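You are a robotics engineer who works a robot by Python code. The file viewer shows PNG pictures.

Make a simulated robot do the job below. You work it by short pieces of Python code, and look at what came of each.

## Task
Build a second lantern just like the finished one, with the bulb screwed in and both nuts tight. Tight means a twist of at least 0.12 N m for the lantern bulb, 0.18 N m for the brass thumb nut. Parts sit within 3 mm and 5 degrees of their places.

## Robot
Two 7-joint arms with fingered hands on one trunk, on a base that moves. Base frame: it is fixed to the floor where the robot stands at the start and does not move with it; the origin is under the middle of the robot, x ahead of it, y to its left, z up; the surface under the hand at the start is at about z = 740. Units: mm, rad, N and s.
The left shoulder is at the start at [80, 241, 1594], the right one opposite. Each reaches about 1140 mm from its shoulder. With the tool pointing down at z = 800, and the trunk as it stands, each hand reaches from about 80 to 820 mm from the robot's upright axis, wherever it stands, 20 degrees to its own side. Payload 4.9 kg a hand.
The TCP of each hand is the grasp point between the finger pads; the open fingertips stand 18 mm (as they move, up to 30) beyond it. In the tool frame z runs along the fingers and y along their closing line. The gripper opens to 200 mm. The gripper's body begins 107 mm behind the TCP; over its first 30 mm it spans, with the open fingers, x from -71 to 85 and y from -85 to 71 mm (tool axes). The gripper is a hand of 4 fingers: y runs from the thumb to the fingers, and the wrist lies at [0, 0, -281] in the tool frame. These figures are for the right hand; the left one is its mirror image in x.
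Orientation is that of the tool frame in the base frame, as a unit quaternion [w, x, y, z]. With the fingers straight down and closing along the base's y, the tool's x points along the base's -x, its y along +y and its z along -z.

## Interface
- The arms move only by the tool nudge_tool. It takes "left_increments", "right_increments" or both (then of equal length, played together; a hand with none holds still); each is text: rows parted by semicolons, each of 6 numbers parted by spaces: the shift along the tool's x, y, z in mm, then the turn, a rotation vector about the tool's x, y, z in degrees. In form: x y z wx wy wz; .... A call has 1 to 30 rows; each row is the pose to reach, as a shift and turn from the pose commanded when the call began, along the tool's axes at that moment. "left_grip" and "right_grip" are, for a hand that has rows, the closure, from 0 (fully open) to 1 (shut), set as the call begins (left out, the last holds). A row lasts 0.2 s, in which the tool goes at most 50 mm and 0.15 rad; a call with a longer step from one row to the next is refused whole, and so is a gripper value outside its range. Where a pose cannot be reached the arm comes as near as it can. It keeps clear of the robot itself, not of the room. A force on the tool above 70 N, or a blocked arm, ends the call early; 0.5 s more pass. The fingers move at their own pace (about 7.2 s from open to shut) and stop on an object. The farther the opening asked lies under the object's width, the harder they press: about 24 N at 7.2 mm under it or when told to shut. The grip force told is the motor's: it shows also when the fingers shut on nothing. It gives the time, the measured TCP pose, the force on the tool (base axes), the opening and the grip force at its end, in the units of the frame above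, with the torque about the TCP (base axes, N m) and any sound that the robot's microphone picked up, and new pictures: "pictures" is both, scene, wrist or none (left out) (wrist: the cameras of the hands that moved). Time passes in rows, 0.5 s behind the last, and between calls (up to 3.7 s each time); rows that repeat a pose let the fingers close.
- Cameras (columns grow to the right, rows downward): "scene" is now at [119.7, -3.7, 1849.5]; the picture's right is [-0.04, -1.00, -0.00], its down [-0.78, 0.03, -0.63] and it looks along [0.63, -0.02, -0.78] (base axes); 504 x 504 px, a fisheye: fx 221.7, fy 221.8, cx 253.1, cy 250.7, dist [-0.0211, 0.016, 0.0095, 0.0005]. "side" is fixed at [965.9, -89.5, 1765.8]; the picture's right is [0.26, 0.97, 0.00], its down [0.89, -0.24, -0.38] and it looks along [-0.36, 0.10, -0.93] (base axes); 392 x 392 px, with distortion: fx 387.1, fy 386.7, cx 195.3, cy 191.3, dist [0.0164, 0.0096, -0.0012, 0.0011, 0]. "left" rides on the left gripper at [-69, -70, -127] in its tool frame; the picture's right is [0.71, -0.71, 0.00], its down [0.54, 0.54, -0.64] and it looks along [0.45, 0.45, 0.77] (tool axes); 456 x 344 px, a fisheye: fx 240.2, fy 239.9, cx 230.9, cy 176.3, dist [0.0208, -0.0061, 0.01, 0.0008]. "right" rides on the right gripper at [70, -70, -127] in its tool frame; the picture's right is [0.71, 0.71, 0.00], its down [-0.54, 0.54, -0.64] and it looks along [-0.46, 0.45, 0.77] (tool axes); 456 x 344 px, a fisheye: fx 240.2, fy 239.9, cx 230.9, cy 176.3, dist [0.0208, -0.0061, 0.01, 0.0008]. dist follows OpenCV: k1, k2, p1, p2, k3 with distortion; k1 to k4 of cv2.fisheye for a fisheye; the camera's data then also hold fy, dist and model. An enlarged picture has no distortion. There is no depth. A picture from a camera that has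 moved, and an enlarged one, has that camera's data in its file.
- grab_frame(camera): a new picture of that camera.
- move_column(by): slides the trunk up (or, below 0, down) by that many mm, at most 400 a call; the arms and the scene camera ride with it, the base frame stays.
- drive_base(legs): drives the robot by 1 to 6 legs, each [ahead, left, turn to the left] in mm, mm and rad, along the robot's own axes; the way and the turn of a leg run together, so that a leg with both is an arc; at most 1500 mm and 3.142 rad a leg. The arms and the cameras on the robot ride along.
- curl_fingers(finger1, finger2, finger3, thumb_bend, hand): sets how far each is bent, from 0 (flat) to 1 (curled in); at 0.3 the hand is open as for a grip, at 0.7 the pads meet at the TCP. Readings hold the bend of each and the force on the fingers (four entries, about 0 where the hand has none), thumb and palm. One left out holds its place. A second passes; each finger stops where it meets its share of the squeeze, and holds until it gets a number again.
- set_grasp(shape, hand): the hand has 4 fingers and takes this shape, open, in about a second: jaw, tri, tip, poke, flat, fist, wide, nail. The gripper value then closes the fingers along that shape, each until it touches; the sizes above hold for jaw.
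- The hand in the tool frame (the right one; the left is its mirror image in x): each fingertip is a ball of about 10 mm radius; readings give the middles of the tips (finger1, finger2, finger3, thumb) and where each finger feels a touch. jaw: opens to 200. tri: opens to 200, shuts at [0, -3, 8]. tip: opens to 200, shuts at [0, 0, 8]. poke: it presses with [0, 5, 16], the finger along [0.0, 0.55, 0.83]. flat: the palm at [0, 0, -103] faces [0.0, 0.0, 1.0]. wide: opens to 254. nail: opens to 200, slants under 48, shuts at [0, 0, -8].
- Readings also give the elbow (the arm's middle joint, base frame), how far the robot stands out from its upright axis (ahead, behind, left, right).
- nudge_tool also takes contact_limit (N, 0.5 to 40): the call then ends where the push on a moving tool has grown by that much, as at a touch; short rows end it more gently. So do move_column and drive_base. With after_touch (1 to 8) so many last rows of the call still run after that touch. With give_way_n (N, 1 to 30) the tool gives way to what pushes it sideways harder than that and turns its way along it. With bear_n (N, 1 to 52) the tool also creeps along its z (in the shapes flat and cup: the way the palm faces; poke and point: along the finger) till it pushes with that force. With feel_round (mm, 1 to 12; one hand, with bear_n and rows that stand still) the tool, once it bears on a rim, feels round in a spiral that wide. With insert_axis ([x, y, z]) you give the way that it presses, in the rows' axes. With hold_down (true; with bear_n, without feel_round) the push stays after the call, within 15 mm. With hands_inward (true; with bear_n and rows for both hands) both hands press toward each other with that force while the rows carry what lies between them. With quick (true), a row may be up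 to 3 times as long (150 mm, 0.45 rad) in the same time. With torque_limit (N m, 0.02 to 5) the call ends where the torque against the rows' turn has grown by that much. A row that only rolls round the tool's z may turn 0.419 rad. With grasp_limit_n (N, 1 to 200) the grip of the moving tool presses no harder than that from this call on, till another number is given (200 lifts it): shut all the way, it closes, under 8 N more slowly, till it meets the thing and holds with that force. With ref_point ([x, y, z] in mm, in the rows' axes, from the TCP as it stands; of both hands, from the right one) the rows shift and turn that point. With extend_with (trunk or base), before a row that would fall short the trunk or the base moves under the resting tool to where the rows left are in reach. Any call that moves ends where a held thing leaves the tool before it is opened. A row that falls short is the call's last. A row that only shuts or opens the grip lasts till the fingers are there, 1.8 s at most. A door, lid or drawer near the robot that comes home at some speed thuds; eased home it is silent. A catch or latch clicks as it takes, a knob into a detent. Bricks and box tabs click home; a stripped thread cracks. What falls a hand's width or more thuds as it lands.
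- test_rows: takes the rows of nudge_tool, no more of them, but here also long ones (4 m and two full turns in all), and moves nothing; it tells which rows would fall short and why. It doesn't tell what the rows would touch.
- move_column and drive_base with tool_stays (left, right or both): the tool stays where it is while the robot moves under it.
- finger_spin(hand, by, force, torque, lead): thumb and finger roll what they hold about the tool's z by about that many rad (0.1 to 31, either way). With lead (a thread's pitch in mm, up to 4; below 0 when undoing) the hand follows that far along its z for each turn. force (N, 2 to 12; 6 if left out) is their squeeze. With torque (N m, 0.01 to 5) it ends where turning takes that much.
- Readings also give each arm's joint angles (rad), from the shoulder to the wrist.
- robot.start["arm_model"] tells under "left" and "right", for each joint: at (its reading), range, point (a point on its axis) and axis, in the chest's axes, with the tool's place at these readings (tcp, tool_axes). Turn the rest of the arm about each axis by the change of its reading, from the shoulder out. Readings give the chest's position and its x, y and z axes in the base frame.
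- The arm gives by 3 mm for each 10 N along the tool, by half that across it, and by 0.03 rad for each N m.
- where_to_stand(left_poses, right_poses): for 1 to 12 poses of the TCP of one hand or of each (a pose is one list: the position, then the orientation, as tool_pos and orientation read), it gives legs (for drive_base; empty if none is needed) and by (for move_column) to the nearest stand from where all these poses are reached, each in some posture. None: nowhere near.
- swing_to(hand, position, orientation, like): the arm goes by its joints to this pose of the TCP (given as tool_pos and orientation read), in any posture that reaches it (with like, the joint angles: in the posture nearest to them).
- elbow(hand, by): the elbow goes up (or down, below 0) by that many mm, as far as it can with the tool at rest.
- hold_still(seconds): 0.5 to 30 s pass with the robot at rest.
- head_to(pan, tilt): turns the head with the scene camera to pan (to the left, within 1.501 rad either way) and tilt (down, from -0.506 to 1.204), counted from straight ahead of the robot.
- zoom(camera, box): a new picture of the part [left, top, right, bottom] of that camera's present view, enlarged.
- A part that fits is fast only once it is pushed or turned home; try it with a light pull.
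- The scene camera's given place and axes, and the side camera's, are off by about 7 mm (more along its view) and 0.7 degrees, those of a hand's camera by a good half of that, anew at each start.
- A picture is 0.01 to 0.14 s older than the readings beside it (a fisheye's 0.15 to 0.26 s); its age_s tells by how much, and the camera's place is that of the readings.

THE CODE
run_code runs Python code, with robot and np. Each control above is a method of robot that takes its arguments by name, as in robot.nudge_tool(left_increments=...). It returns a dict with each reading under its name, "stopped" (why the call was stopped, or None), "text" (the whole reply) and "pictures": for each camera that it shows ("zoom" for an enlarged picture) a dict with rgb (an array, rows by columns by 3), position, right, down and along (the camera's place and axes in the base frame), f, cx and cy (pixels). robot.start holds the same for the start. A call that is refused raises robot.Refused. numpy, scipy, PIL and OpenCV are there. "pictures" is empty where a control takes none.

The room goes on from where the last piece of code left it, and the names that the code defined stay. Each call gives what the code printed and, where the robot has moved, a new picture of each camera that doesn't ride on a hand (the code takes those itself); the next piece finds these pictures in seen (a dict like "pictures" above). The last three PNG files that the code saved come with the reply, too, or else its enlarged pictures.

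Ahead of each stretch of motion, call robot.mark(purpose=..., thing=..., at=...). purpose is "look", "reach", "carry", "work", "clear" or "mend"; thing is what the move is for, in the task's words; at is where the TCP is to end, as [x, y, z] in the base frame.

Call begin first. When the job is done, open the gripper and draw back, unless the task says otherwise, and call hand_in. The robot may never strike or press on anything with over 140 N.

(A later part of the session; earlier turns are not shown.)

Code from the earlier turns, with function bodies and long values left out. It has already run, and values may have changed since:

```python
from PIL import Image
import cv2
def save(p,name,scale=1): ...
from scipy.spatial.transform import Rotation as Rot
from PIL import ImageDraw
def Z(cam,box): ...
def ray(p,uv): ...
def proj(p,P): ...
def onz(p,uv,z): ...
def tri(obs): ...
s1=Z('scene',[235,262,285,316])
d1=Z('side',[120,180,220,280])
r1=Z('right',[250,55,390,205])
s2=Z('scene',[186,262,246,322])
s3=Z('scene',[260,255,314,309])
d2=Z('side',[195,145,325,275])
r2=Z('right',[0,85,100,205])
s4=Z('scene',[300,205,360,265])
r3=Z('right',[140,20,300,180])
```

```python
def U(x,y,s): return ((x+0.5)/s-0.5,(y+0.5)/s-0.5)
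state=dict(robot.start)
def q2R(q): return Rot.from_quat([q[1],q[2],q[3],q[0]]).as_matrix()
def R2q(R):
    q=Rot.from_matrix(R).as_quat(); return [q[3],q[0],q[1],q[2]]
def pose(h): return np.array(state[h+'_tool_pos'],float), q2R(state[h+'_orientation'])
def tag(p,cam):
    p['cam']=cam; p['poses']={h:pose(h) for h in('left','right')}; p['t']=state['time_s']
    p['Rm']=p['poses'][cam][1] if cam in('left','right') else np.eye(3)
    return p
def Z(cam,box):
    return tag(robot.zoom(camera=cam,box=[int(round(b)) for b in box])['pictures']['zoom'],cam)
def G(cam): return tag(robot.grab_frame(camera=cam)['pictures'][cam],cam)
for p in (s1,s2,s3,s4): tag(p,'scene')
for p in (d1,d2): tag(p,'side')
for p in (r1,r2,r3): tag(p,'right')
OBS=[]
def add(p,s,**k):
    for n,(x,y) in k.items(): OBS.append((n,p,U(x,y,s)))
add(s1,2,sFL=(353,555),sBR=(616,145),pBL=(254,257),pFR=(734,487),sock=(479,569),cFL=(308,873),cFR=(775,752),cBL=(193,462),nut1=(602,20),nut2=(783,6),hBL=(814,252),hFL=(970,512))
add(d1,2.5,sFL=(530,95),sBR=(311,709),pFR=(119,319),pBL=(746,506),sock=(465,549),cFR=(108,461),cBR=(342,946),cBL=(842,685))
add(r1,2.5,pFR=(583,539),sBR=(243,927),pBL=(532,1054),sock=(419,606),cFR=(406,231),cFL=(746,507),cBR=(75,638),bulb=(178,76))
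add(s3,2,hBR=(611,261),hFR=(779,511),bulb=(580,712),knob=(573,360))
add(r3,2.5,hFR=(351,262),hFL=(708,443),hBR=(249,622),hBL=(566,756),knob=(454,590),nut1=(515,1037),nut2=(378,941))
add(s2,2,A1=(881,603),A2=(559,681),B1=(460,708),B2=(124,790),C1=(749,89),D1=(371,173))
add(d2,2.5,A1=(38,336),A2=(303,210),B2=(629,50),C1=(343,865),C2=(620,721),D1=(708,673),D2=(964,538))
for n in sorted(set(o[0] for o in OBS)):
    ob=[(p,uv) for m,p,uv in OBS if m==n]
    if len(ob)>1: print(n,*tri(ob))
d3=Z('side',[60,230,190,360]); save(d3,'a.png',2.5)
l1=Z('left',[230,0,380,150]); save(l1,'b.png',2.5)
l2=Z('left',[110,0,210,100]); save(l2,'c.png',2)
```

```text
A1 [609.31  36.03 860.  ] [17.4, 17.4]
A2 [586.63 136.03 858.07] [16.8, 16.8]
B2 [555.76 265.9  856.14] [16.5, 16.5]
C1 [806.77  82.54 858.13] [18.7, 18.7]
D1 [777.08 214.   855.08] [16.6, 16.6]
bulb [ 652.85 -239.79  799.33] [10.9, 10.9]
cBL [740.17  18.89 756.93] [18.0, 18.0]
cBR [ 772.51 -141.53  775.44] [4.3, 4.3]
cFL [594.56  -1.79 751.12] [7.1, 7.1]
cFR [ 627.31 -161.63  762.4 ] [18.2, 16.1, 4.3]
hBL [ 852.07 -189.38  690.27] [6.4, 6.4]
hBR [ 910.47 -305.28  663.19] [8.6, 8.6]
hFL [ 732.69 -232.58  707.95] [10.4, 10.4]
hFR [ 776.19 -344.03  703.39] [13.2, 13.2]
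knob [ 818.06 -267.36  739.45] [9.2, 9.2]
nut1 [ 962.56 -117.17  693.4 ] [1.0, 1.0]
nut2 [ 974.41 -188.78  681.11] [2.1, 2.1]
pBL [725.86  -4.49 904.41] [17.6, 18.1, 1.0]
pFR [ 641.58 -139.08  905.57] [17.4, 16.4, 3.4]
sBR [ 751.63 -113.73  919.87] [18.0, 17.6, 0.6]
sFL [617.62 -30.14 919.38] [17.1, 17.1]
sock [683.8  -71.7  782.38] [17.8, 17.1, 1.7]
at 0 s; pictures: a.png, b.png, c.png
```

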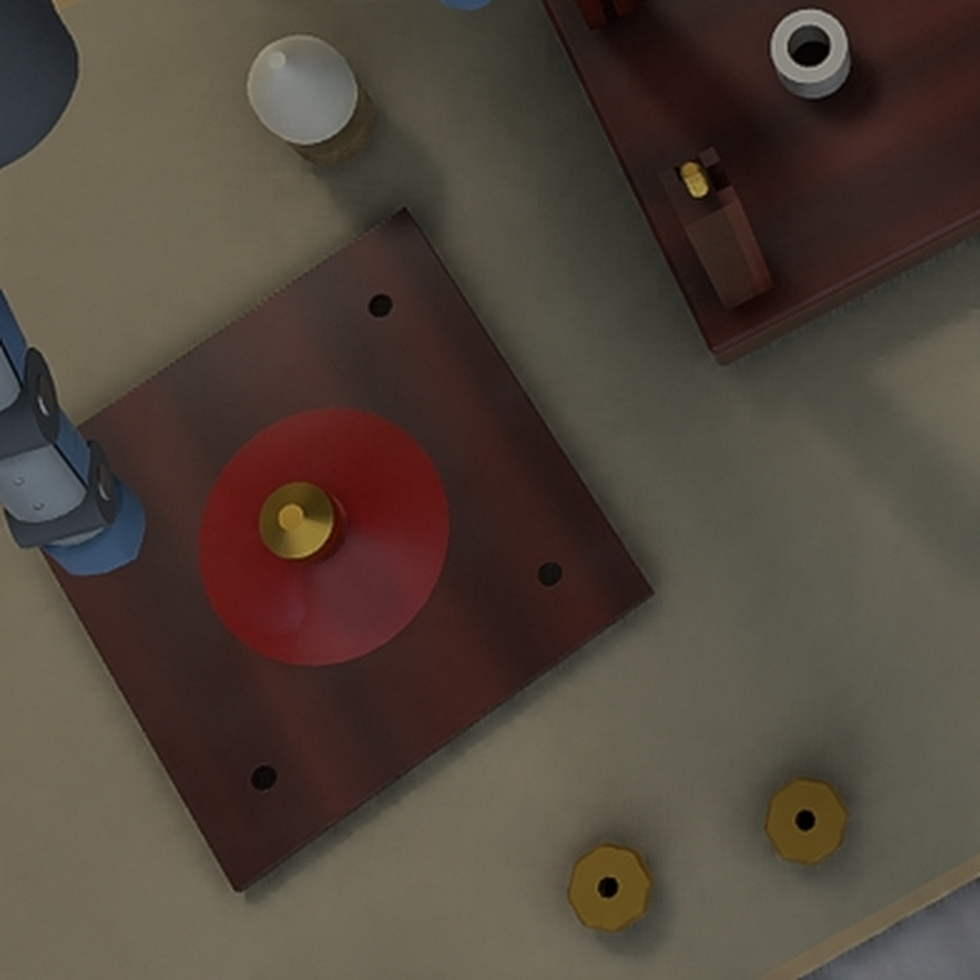

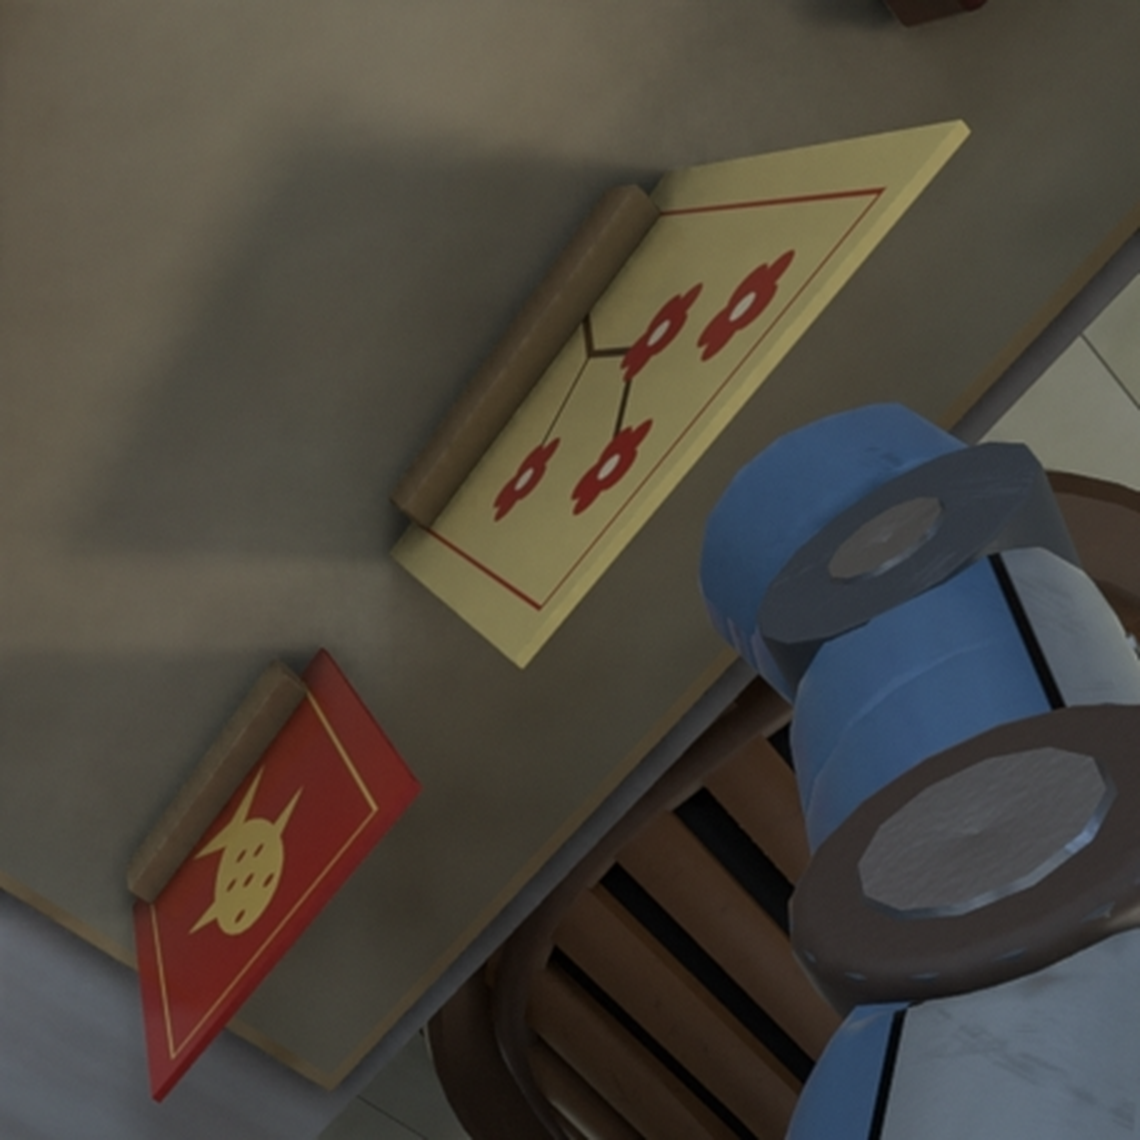

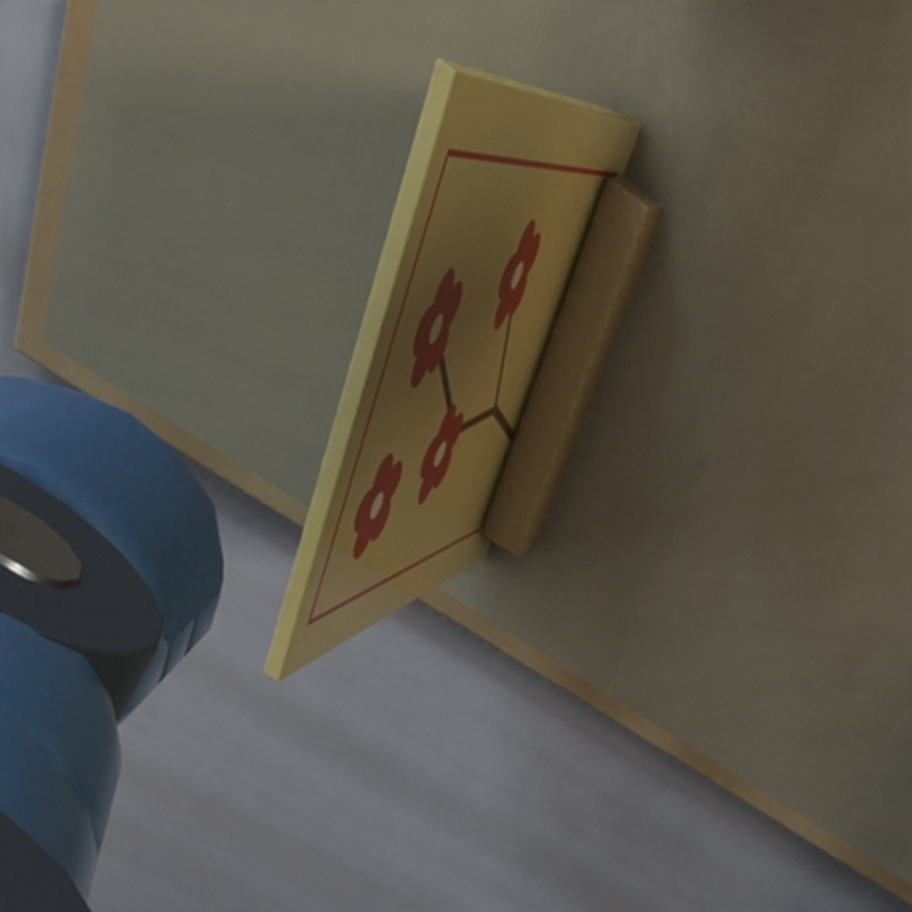

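```python
from scipy.optimize import least_squares
add(d3,2.5,bulb=(277,60),hFL=(380,306),hBL=(550,574),hBR=(263,778),knob=(290,517),nut1=(805,820),nut2=(608,887))
add(l1,2.5,A1=(966,126),A2=(522,666),B1=(419,787),B2=(157,1100))
add(l2,2,D1=(447,62),D2=(272,676))
PRI=[]  # extra residual functions of points
CAMS=['scene','side','left','right']
CAL={c:np.zeros(6) for c in CAMS}; PT={}; TN={}
def cray(p,uv,cal=None,tn=None):
    o,d=ray(p,uv); c=(CAL if cal is None else cal)[p['cam']]+(TN if tn is None else tn).get((p['cam'],p['t']),0); Rm=p['Rm']
    return o+Rm@c[:3], Rot.from_rotvec(Rm@c[3:]).apply(d)
def cproj(p,P):
    c=CAL[p['cam']]+TN.get((p['cam'],p['t']),0); Rm=p['Rm']
    d=Rot.from_rotvec(-Rm@c[3:]).apply(np.array(P,float)-p['position']-Rm@c[:3])
    return proj(p,p['position']+d)
def conz(p,uv,z):
    o,d=cray(p,uv); return o+d*(z-o[2])/d[2]
def ctri(obs):
    A=np.zeros((3,3)); b=np.zeros(3); rs=[cray(p,uv) for p,uv in obs]
    for o,d in rs:
        M=np.eye(3)-np.outer(d,d); A+=M; b+=M@o
    P=np.linalg.solve(A,b)
    return P,[round(float(np.linalg.norm(np.cross(P-o,d))),2) for o,d in rs]
def BA(show=True):
    names=[n for n in sorted(set(o[0] for o in OBS)) if sum(o[0]==n for o in OBS)>1]
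    ob=[o for o in OBS if o[0] in names]
    keys=sorted(set((p['cam'],p['t']) for n,p,uv in ob if p['cam']!='side'))
    O=np.array([ray(p,uv)[0] for n,p,uv in ob]); D=np.array([ray(p,uv)[1] for n,p,uv in ob])
    RM=np.array([p['Rm'] for n,p,uv in ob]); F=np.array([min(p['f'],1800) for n,p,uv in ob])
    ci=np.array([CAMS.index(p['cam']) for n,p,uv in ob]); pi=np.array([names.index(n) for n,p,uv in ob])
    ki=np.array([keys.index((p['cam'],p['t'])) if p['cam']!='side' else len(keys) for n,p,uv in ob])
    sg=np.array([[7,7,7,.012,.012,.012]]*2+[[4,4,4,.007,.007,.007]]*2); sk=np.array([.3,.3,.3,.001,.001,.001])
    P0=np.array([PT[n] if n in PT else ctri([(p,uv) for m,p,uv in ob if m==n])[0] for n in names])
    nk=len(keys)
    def unp(x): return x[:24].reshape(4,6)*sg, np.vstack([x[24:24+6*nk].reshape(nk,6)*sk,np.zeros(6)]), x[24+6*nk:].reshape(-1,3)
    def f(x):
        C,K,P=unp(x); c=C[ci]+K[ki]
        o=O+np.einsum('nij,nj->ni',RM,c[:,:3]); d=Rot.from_rotvec(np.einsum('nij,nj->ni',RM,c[:,3:])).apply(D)
        v=P[pi]-o; v/=np.linalg.norm(v,axis=1)[:,None]
        r=np.cross(v,d)*F[:,None]/0.6
        pd=dict(zip(names,P))
        return np.concatenate([r.ravel(),x[:24+6*nk]]+[np.atleast_1d(g(pd,dict(zip(CAMS,C)))) for g in PRI])
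    x0=np.concatenate([(np.array([CAL[c] for c in CAMS])/sg).ravel(),np.zeros(6*nk),P0.ravel()])
    s=least_squares(f,x0,loss='soft_l1',f_scale=3)
    C,K,P=unp(s.x); cov=np.linalg.inv(s.jac.T@s.jac); sd=np.sqrt(np.diag(cov))[24+6*nk:].reshape(-1,3)
    for c,v in zip(CAMS,C): CAL[c]=v
    for k,v in zip(keys,K): TN[k]=v
    r=np.linalg.norm(s.fun[:3*len(ob)].reshape(-1,3),axis=1)*0.6
    for i,n in enumerate(names):
        PT[n]=P[i]
        if show: print(n,P[i],'sd',sd[i].round(1),'res',r[pi==i].round(1))
    for c in CAMS: print(c,CAL[c][:3],np.degrees(CAL[c][3:]))
def level(pd,C):
    out=[]
    for grp,s in ((['hFL','hFR','hBL','hBR'],.2),(['A1','A2','B1','B2','C1','D1','D2'],.2),(['sFL','sBR'],.3),(['pFR','pBL'],.3),(['nut1','nut2'],.2),(['cFL','cFR','cBL','cBR'],.4)):
        z=np.array([pd[n][2] for n in grp if n in pd]); out+=list((z-z.mean())/s)
    return np.array(out)
PRI.append(level)
BA()
```

```text
A1 [610.4   24.74 878.36] sd [2.8 2.9 4. ] res [0.5 0.8 0.6]
A2 [589.63 122.59 878.5 ] sd [2.9 3.1 4. ] res [0.4 0.5 0.8]
B1 [582.98 152.22 878.42] sd [2.9 3.2 4. ] res [0.3 0.3]
B2 [562.5  249.6  878.45] sd [3.1 3.6 4. ] res [0.2 0.3 0.1]
C1 [805.53  66.75 878.47] sd [3. 3. 4.] res [0.7 0.7]
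D1 [778.72 194.3  878.49] sd [3.1 3.4 4. ] res [0.5 2.2 0.5]
D2 [757.6  291.66 878.41] sd [3.2 3.8 4. ] res [0.7 0.4]
bulb [ 647.42 -253.58  829.79] sd [2.9 3.  4.2] res [0.2 0.5 0.4]
cBL [738.41   5.3  780.02] sd [3.  3.  4.5] res [0.6 0.5]
cBR [ 769.84 -138.23  780.22] sd [3.  2.9 4.5] res [0.2 0.3]
cFL [595.48 -25.35 780.26] sd [2.9 2.9 4.5] res [0.6 0.8]
cFR [ 626.05 -169.16  780.62] sd [2.9 2.9 4.5] res [0.4 0.4 0.6]
hBL [ 822.   -209.66  755.9 ] sd [3.2 3.  4.7] res [0.1 0.  0.1]
hBR [ 859.67 -312.89  755.91] sd [3.4 3.3 4.7] res [0.2 0.2 0.1]
hFL [ 718.79 -247.38  755.89] sd [3.  3.1 4.7] res [0.3 0.3 0.2]
hFR [ 756.11 -350.54  755.91] sd [3.2 3.4 4.7] res [0.2 0.3]
knob [ 789.07 -280.38  803.05] sd [3.1 3.1 4.4] res [0.2 0.2 0.1]
nut1 [ 919.92 -145.71  763.27] sd [3.4 3.1 4.7] res [0.2 0.3 0.2]
nut2 [ 922.34 -211.15  763.27] sd [3.5 3.2 4.7] res [0.1 0.1 0.2]
pBL [724.38 -17.18 918.92] sd [2.8 2.8 3.7] res [0.1 0.  0.2]
pFR [ 640.18 -147.94  918.99] sd [2.7 2.8 3.7] res [0.3 0.2 0.1]
sBR [ 747.74 -124.68  933.99] sd [2.8 2.8 3.7] res [0.6 0.2 0.4]
sFL [616.98 -40.42 934.04] sd [2.7 2.8 3.7] res [0.3 0.3]
sock [682.23 -82.32 801.93] sd [2.8 2.8 4.4] res [0.2 0.4 0.2]
scene [ -1.18 -12.29  -5.5 ] [-0.19 -0.51 -1.38]
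side [2.   3.82 1.13] [ 0.03  0.45 -0.47]
left [ 0.81  3.08 -3.29] [ 0.12  0.13 -0.12]
right [-0.54 -0.75  1.83] [-0.45 -0.1   0.06]
at 0 s; pictures: none, as the robot has not moved
```

```python
n1=conz(r2,U(343,577,2),934); n2=conz(r2,U(37,705,2),934); print(n1,n2,np.linalg.norm(n1-n2),(n1+n2)/2, np.degrees(np.arctan2(*(n2-n1)[[1,0]]))+45)
print(conz(s4,U(482,338,2),919))
r4=Z('right',[0,100,60,160]); save(r4,'a.png',2)
s5=Z('scene',[272,280,306,314]); save(s5,'b.png',2)
d4=Z('side',[0,130,170,320]); save(d4,'c.png',2.5)
for n in 'AB D'.replace(' ',''):
    d=PT[n+'2']-PT[n+'1']; print(n,np.linalg.norm(d),np.degrees(np.arctan2(d[1],d[0]))-90)
```

```text
[1042.76 -471.92  934.  ] [1180.05 -535.32  934.  ] 151.2211388235819 [1111.41 -503.62  934.  ] 20.214449109825278
[1084.69 -573.87  919.  ]
A 100.03788645863688 11.980704783160604
B 99.50989324289513 11.879920233348884
D 99.61588290055778 12.238317721094035
at 0 s; pictures: a.png, b.png, c.png
```

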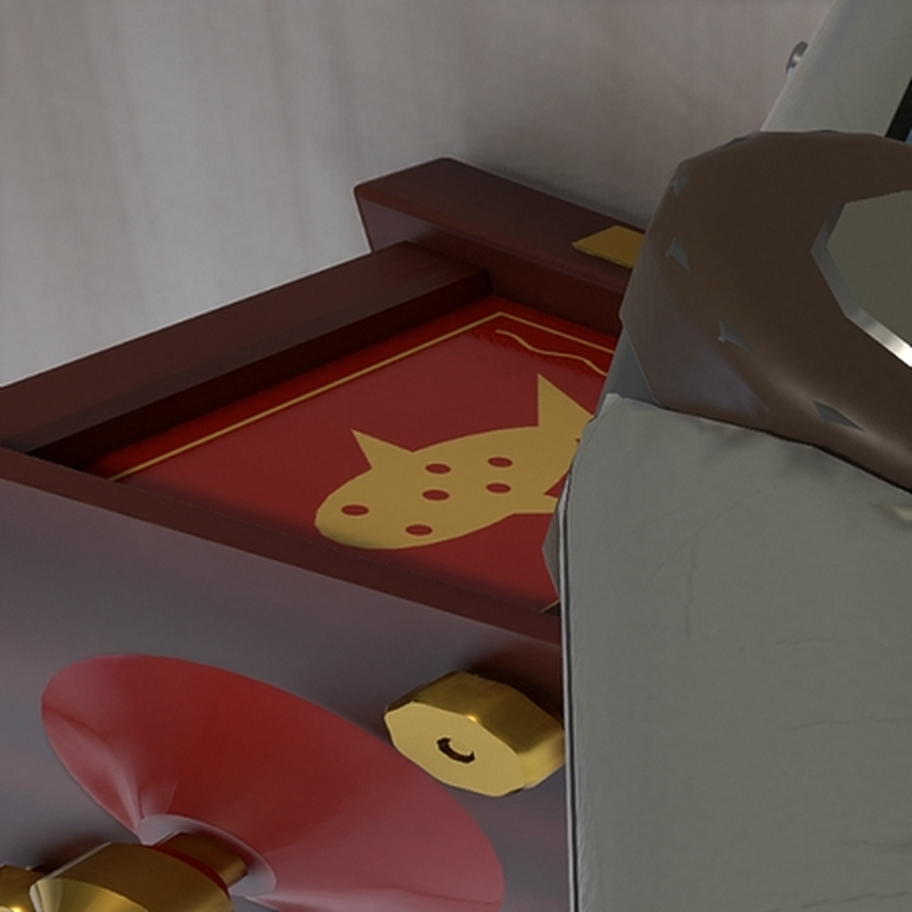

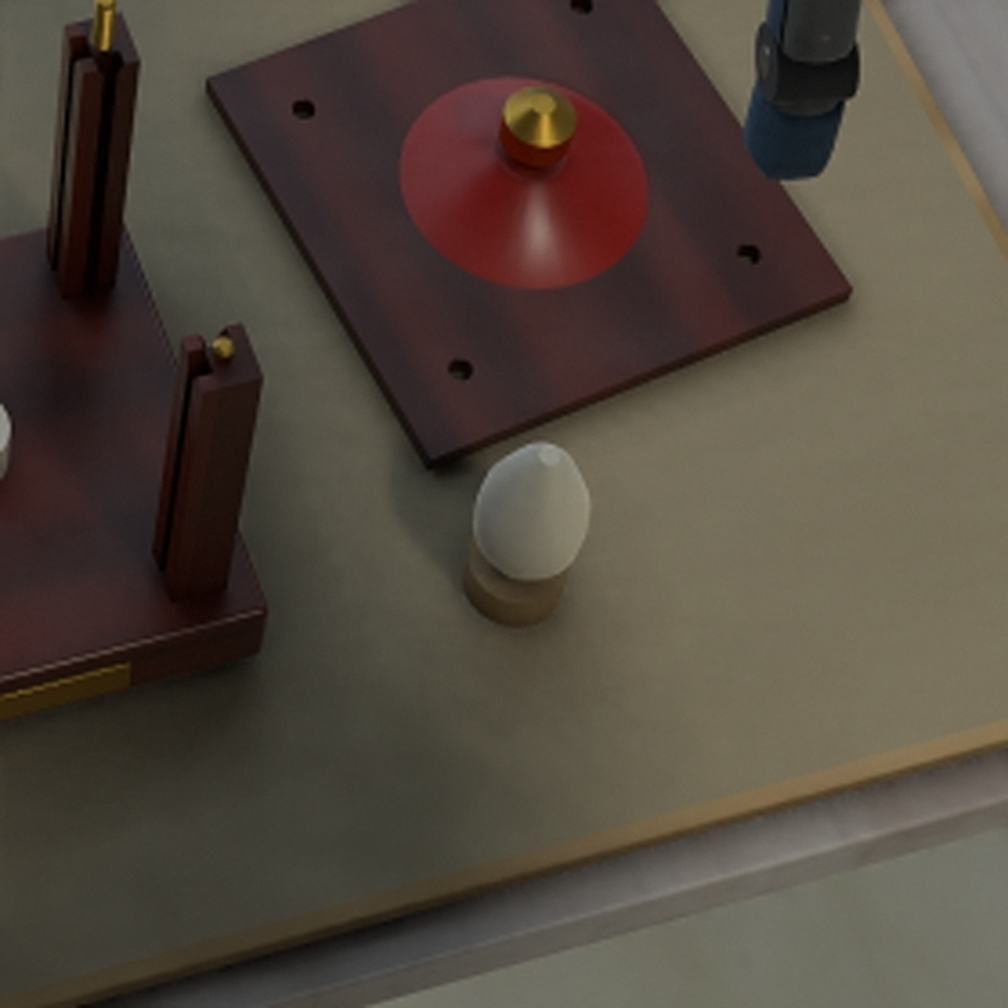

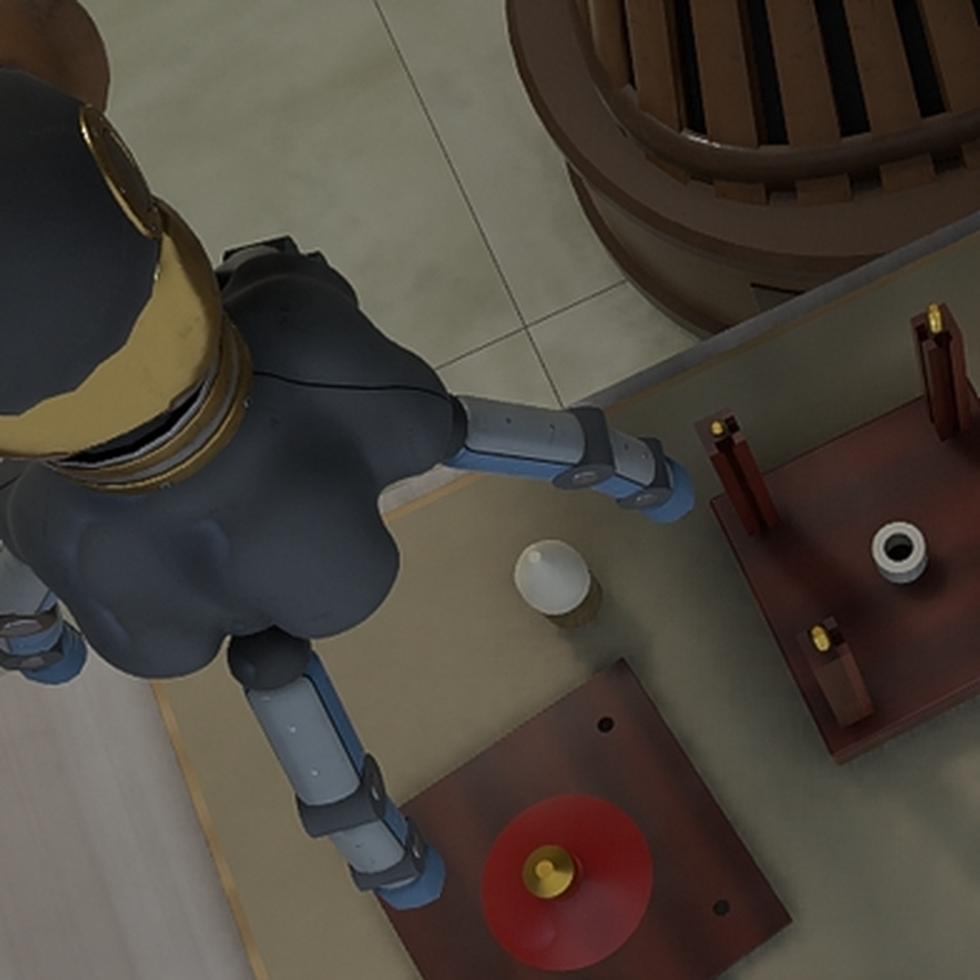

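```python
print(ctri([(d3,U(303,90,2.5)),(s3,U(562,778,2)),(r3,U(905,248,2.5))]))
print('dia',np.linalg.norm(conz(d3,U(249,90,2.5),798)-conz(d3,U(357,90,2.5),798)))
R0=np.diag([-1.,1,-1])
def Rz(deg): return Rot.from_euler('z',deg,degrees=True).as_matrix()
def Rd(yaw): return Rz(yaw)@R0
def yawof(R): return np.degrees(np.arctan2(-R[0,1],R[1,1]))
def upd(r,show=True,hs=('left','right')):
    for k,v in r.items():
        if k not in('pictures',): state[k]=v
    if show:
        print('t',r.get('time_s'),'stopped:',r['stopped'])
        for h in hs:
            if h+'_tool_pos' in r:
                p,R=pose(h); print(h,p,'yaw %.2f'%yawof(R),'z',R[:,2].round(4)*1000,'F',r[h+'_force'],'M',r[h+'_moment'],'w',r[h+'_width'],'gf',r[h+'_finger_force'],r[h+'_finger forces'])
        for k in r:
            if k not in robot.start: print(' ',k,':',r[k])
    return r
def rows_from(h,poses):
    p0,Rr=pose(h); out=[]
    for p,R in poses:
        out.append(np.concatenate([Rr.T@(p-p0),np.degrees(Rot.from_matrix(Rr.T@R).as_rotvec())]))
    return '; '.join(' '.join('%.3f'%v for v in r) for r in out)
def path(h,wps,R1=None,n=None,step=35,rr=(0,1),blend=40,hold=0):
    p0,Ra=pose(h); R1=Ra if R1 is None else R1
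    W=[p0]+[np.array(w,float) for w in wps]; pts=[W[0]]
    for i in range(1,len(W)-1):
        a,b,c=W[i-1],W[i],W[i+1]; la,lc=np.linalg.norm(b-a),np.linalg.norm(c-b)
        A=b+(a-b)/la*min(blend,la/2); C=b+(c-b)/lc*min(blend,lc/2)
        for t in np.linspace(0,1,12): pts.append((1-t)**2*A+2*t*(1-t)*b+t*t*C)
    pts.append(W[-1]); pts=np.array(pts)
    s=np.concatenate([[0],np.cumsum(np.linalg.norm(np.diff(pts,axis=0),axis=1)+1e-9)]); Ln=s[-1]
    rv=Rot.from_matrix(Ra.T@R1).as_rotvec()
    if n is None: n=int(max(2,np.ceil(1.5*Ln/step),np.ceil(1.5*np.linalg.norm(rv)/(rr[1]-rr[0])/0.14)))
    n=min(n,30-hold); out=[]
    for k in range(1,n+1):
        t=k/n; u=3*t*t-2*t**3
        p=np.array([np.interp(u*Ln,s,pts[:,j]) for j in range(3)])
        w=np.clip((u-rr[0])/(rr[1]-rr[0]),0,1)
        out.append((p,Ra@Rot.from_rotvec(rv*w).as_matrix()))
    return out+[out[-1]]*hold
def go(h,wps,R1=None,grip=None,n=None,step=35,rr=(0,1),blend=40,hold=0,**kw):
    a={h+'_increments':rows_from(h,path(h,wps,R1,n,step,rr,blend,hold))}
    if grip is not None: a[h+'_grip']=grip
    return upd(robot.nudge_tool(**a,**kw),hs=(h,))
def gw(w): return 1-w/200
YB=12.2
b=PT['bulb']; so=PT['sock']
print(robot.test_rows(right_increments=rows_from('right',[(np.array(p,float),Rd(YB)) for p in ([b[0],b[1],870],[b[0],b[1],805],[b[0],b[1],1000],[so[0],so[1],1000],[so[0],so[1],830])]))['text'])
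```

```text
(array([ 646.69, -253.42,  789.76]), [0.28, 0.62, 0.73])
dia 36.831064420712224
every row is in reach
right fingertips at the last pose, as now bent (base frame): [[575.0, -104.0, 824.0], [658.0, 25.0, 824.0], [788.0, -58.0, 824.0], [704.0, -189.0, 824.0]]
at 0 s; pictures: scene, side
```

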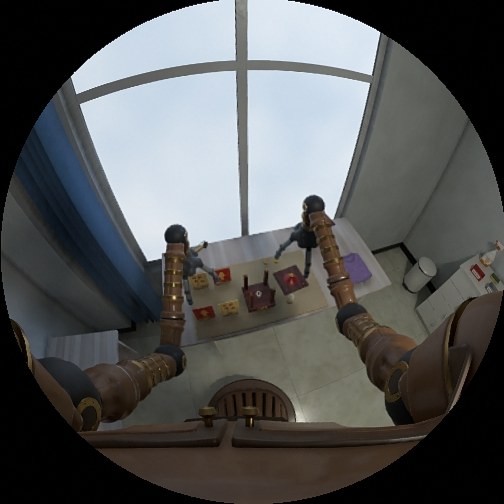

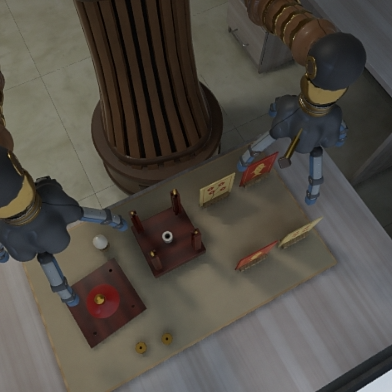

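```python
robot.mark(purpose='reach',thing='lantern bulb',at=[647,-253.5,791])
r=upd(robot.set_grasp(shape='tip',hand='right'),hs=('right',)); print(r['right_fingertips'],r['right_bend'])
r=go('right',[[650,-256,960],[647,-253.5,865]],Rd(YB),grip=gw(58),n=24,blend=70)
print(r['text'])
g=G('right'); save(g,'a.png',2)
u=cproj(G('scene'),[1111,-504,850]); s6=Z('scene',[u[0]-30,u[1]-30,u[0]+30,u[1]+30]); save(s6,'b.png',2)
```

```text
t 0.9 stopped: None
right [ 718.5 -274.8 1075.9] yaw -0.00 z [    0.     0. -1000.] F [0.6, -0.6, -0.6] M [0.0, 0.05, 0.04] w 199.8 gf 0.0 [0.0, 0.1, 0.1, 0.1, 0.0, 0.0]
[[143.5, 0.3, -10.9], [0.1, 108.7, 7.8], [-142.8, -0.3, -10.8], [-0.6, -110.0, 8.3]] [0.0, 0.3, 0.0, 0.3]
t 6.5 stopped: None
right [ 646.8 -252.6  867.5] yaw 12.40 z [    0.2    -2.  -1000. ] F [-0.4, -0.3, 0.0] M [0.02, 0.01, 0.02] w 56.9 gf 0.1 [0.1, 0.1, 0.1, 0.0, 0.1, 0.0]
  right joints allow a turn about the tool's z of : [4.712, -2.094]
time_s: 6.5
left_tool_pos: [642.0, 216.0, 1030.7]
left_orientation: [-0.001, 0.0, 1.0, 0.0]
left_force: [0.4, -0.2, 0.4]
left_moment: [-0.01, -0.03, 0.01]
left_width: 199.9
left_finger_force: 0.1
left_shape: jaw
left_bend: [0.3, 0.3, 0.3, 0.3]
left_finger forces: [0.0, 0.1, 0.1, 0.0, 0.1, 0.0]
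left_fingertips: [[-110.2, 0.3, 8.3], [0.7, 109.6, 8.4], [110.2, -0.4, 7.0], [0.5, -109.4, 7.5]]
left_joint angles: [-0.065, 0.288, 0.024, 1.719, -0.009, -2.005, 1.609]
left_elbow: [247.9, 229.8, 1178.7]
right_tool_pos: [646.8, -252.6, 867.5]
right_orientation: [0.0, -0.108, 0.994, -0.001]
right_force: [-0.4, -0.3, 0.0]
right_moment: [0.02, 0.01, 0.02]
right_width: 56.9
right_finger_force: 0.1
right_shape: tip
right_bend: [0.0, 0.58, 0.0, 0.59]
right_finger forces: [0.1, 0.1, 0.1, 0.0, 0.1, 0.0]
right_fingertips: [[146.1, 0.8, -13.2], [-0.2, 38.2, 8.5], [-145.7, 0.2, -12.6], [0.2, -38.8, 8.5]]
right_joint angles: [0.567, 0.3, -0.728, 1.381, 0.199, -1.604, -1.641]
right_elbow: [232.6, -306.0, 1176.3]
right joints allow a turn about the tool's z of: [4.712, -2.094]
trunk travel left (down, up): [-612.0, 228.0]
robot x, y, heading: [-1.9, 2.2, 0.001]
stands out: [805.0, 300.0, 337.0, 374.0]
chest position: [6.7, -0.2, 1594.2]
chest axes: [[1.0, 0.0, -0.0039], [0.0, 1.0, 0.0003], [0.0039, -0.0003, 1.0]]
head pan, tilt: [-0.035, 0.883]
at 6 s; pictures: scene, side, a.png, b.png
```

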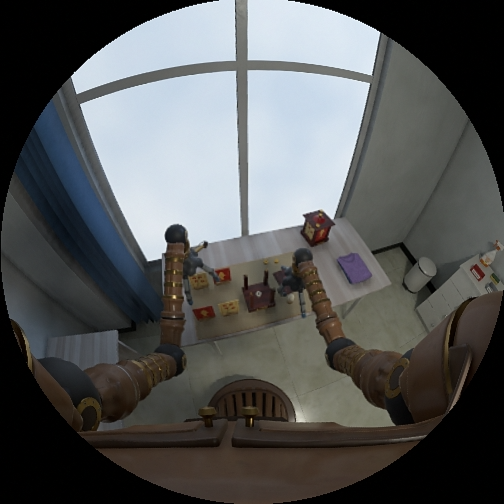

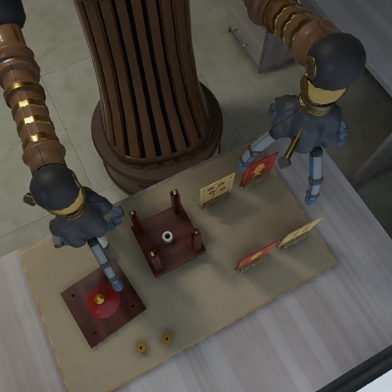

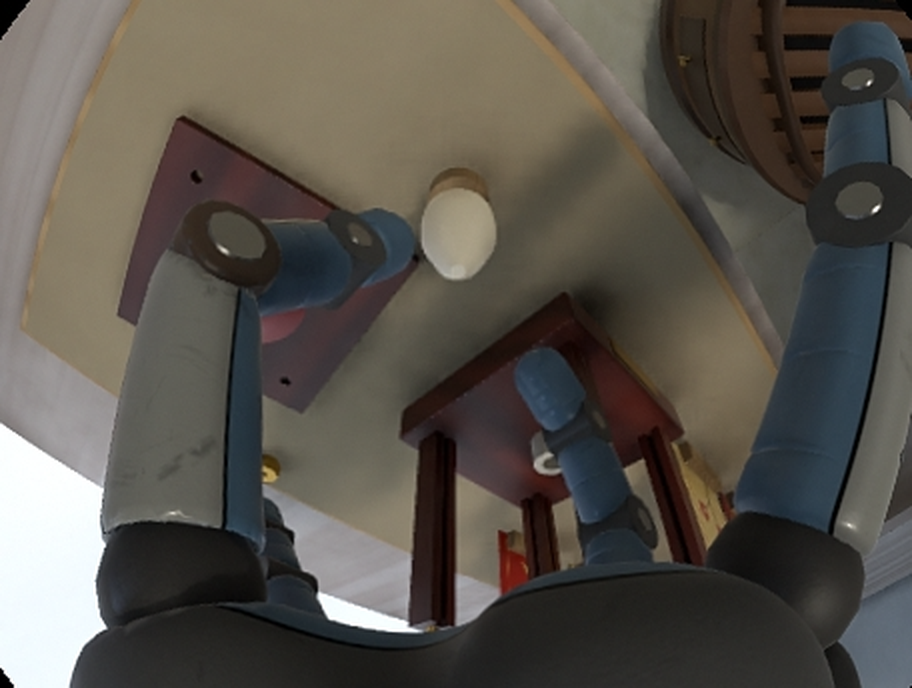

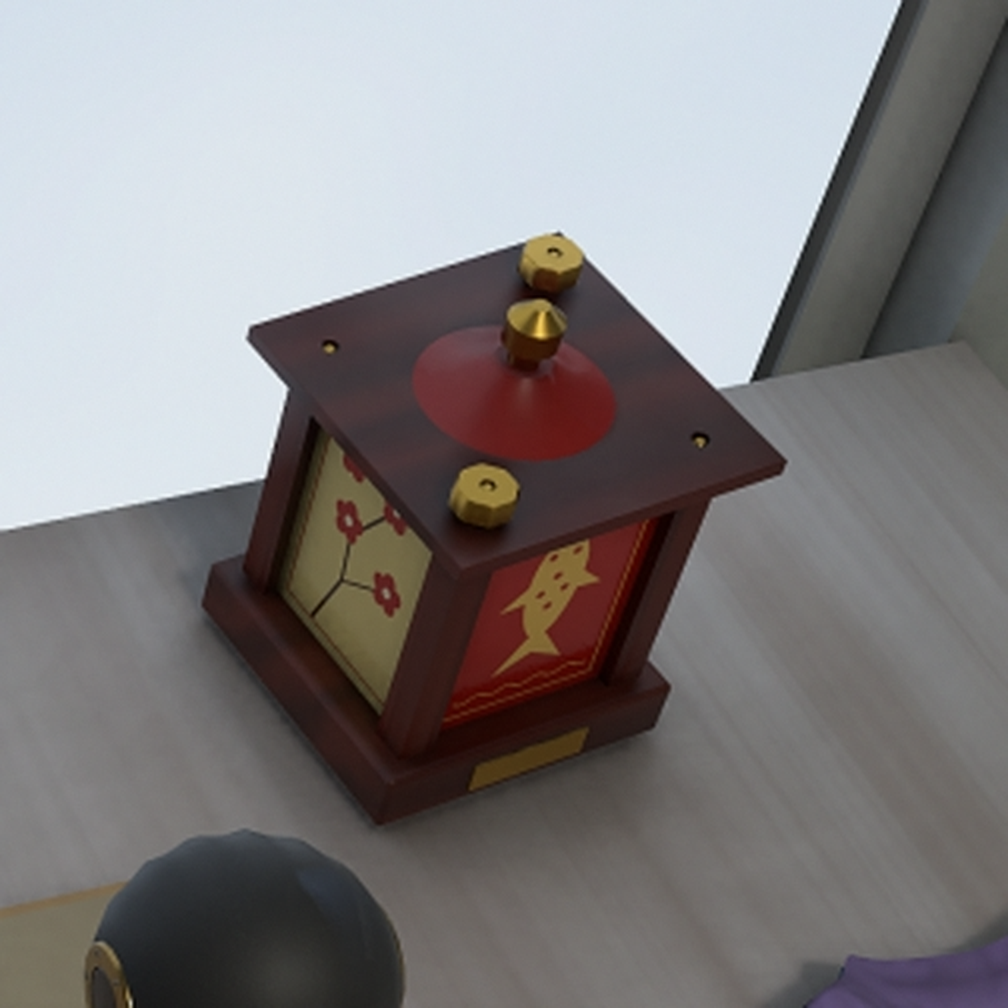

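```python
def mark_pts(p,s,name,pts=None,segs=(),gain=1.0):
    a=np.clip(255*(p['rgb']/255.)**(1/gain),0,255).astype(np.uint8)
    im=Image.fromarray(a); im=im.resize((int(im.width*s),int(im.height*s)),Image.LANCZOS); dr=ImageDraw.Draw(im)
    def P(X): return (cproj(p,X)+.5)*s-.5
    for n,X in (PT if pts is None else pts).items():
        if (X-p['position'])@p['along']<=0: continue
        u=P(X)
        if 0<=u[0]<im.width and 0<=u[1]<im.height:
            dr.ellipse([u[0]-1.5,u[1]-1.5,u[0]+1.5,u[1]+1.5],fill=(0,255,0)); dr.text((u[0]+14,u[1]+8),'%s %d,%d'%(n,round(u[0]),round(u[1])),fill=(0,255,0))
    for A,B in segs:
        dr.line([tuple(P(A)),tuple(P(B))],fill=(0,255,255),width=1)
    im.save(name)
r5=Z('right',[180,70,300,190]); mark_pts(r5,2.5,'a.png',gain=1.4)
r6=Z('right',[190,130,350,270]); mark_pts(r6,2.5,'b.png',gain=1.4)
r7=Z('right',[50,50,200,215]); mark_pts(r7,2.5,'c.png',gain=1.4)
```

```text
at 6 s; pictures: a.png, b.png, c.png
```

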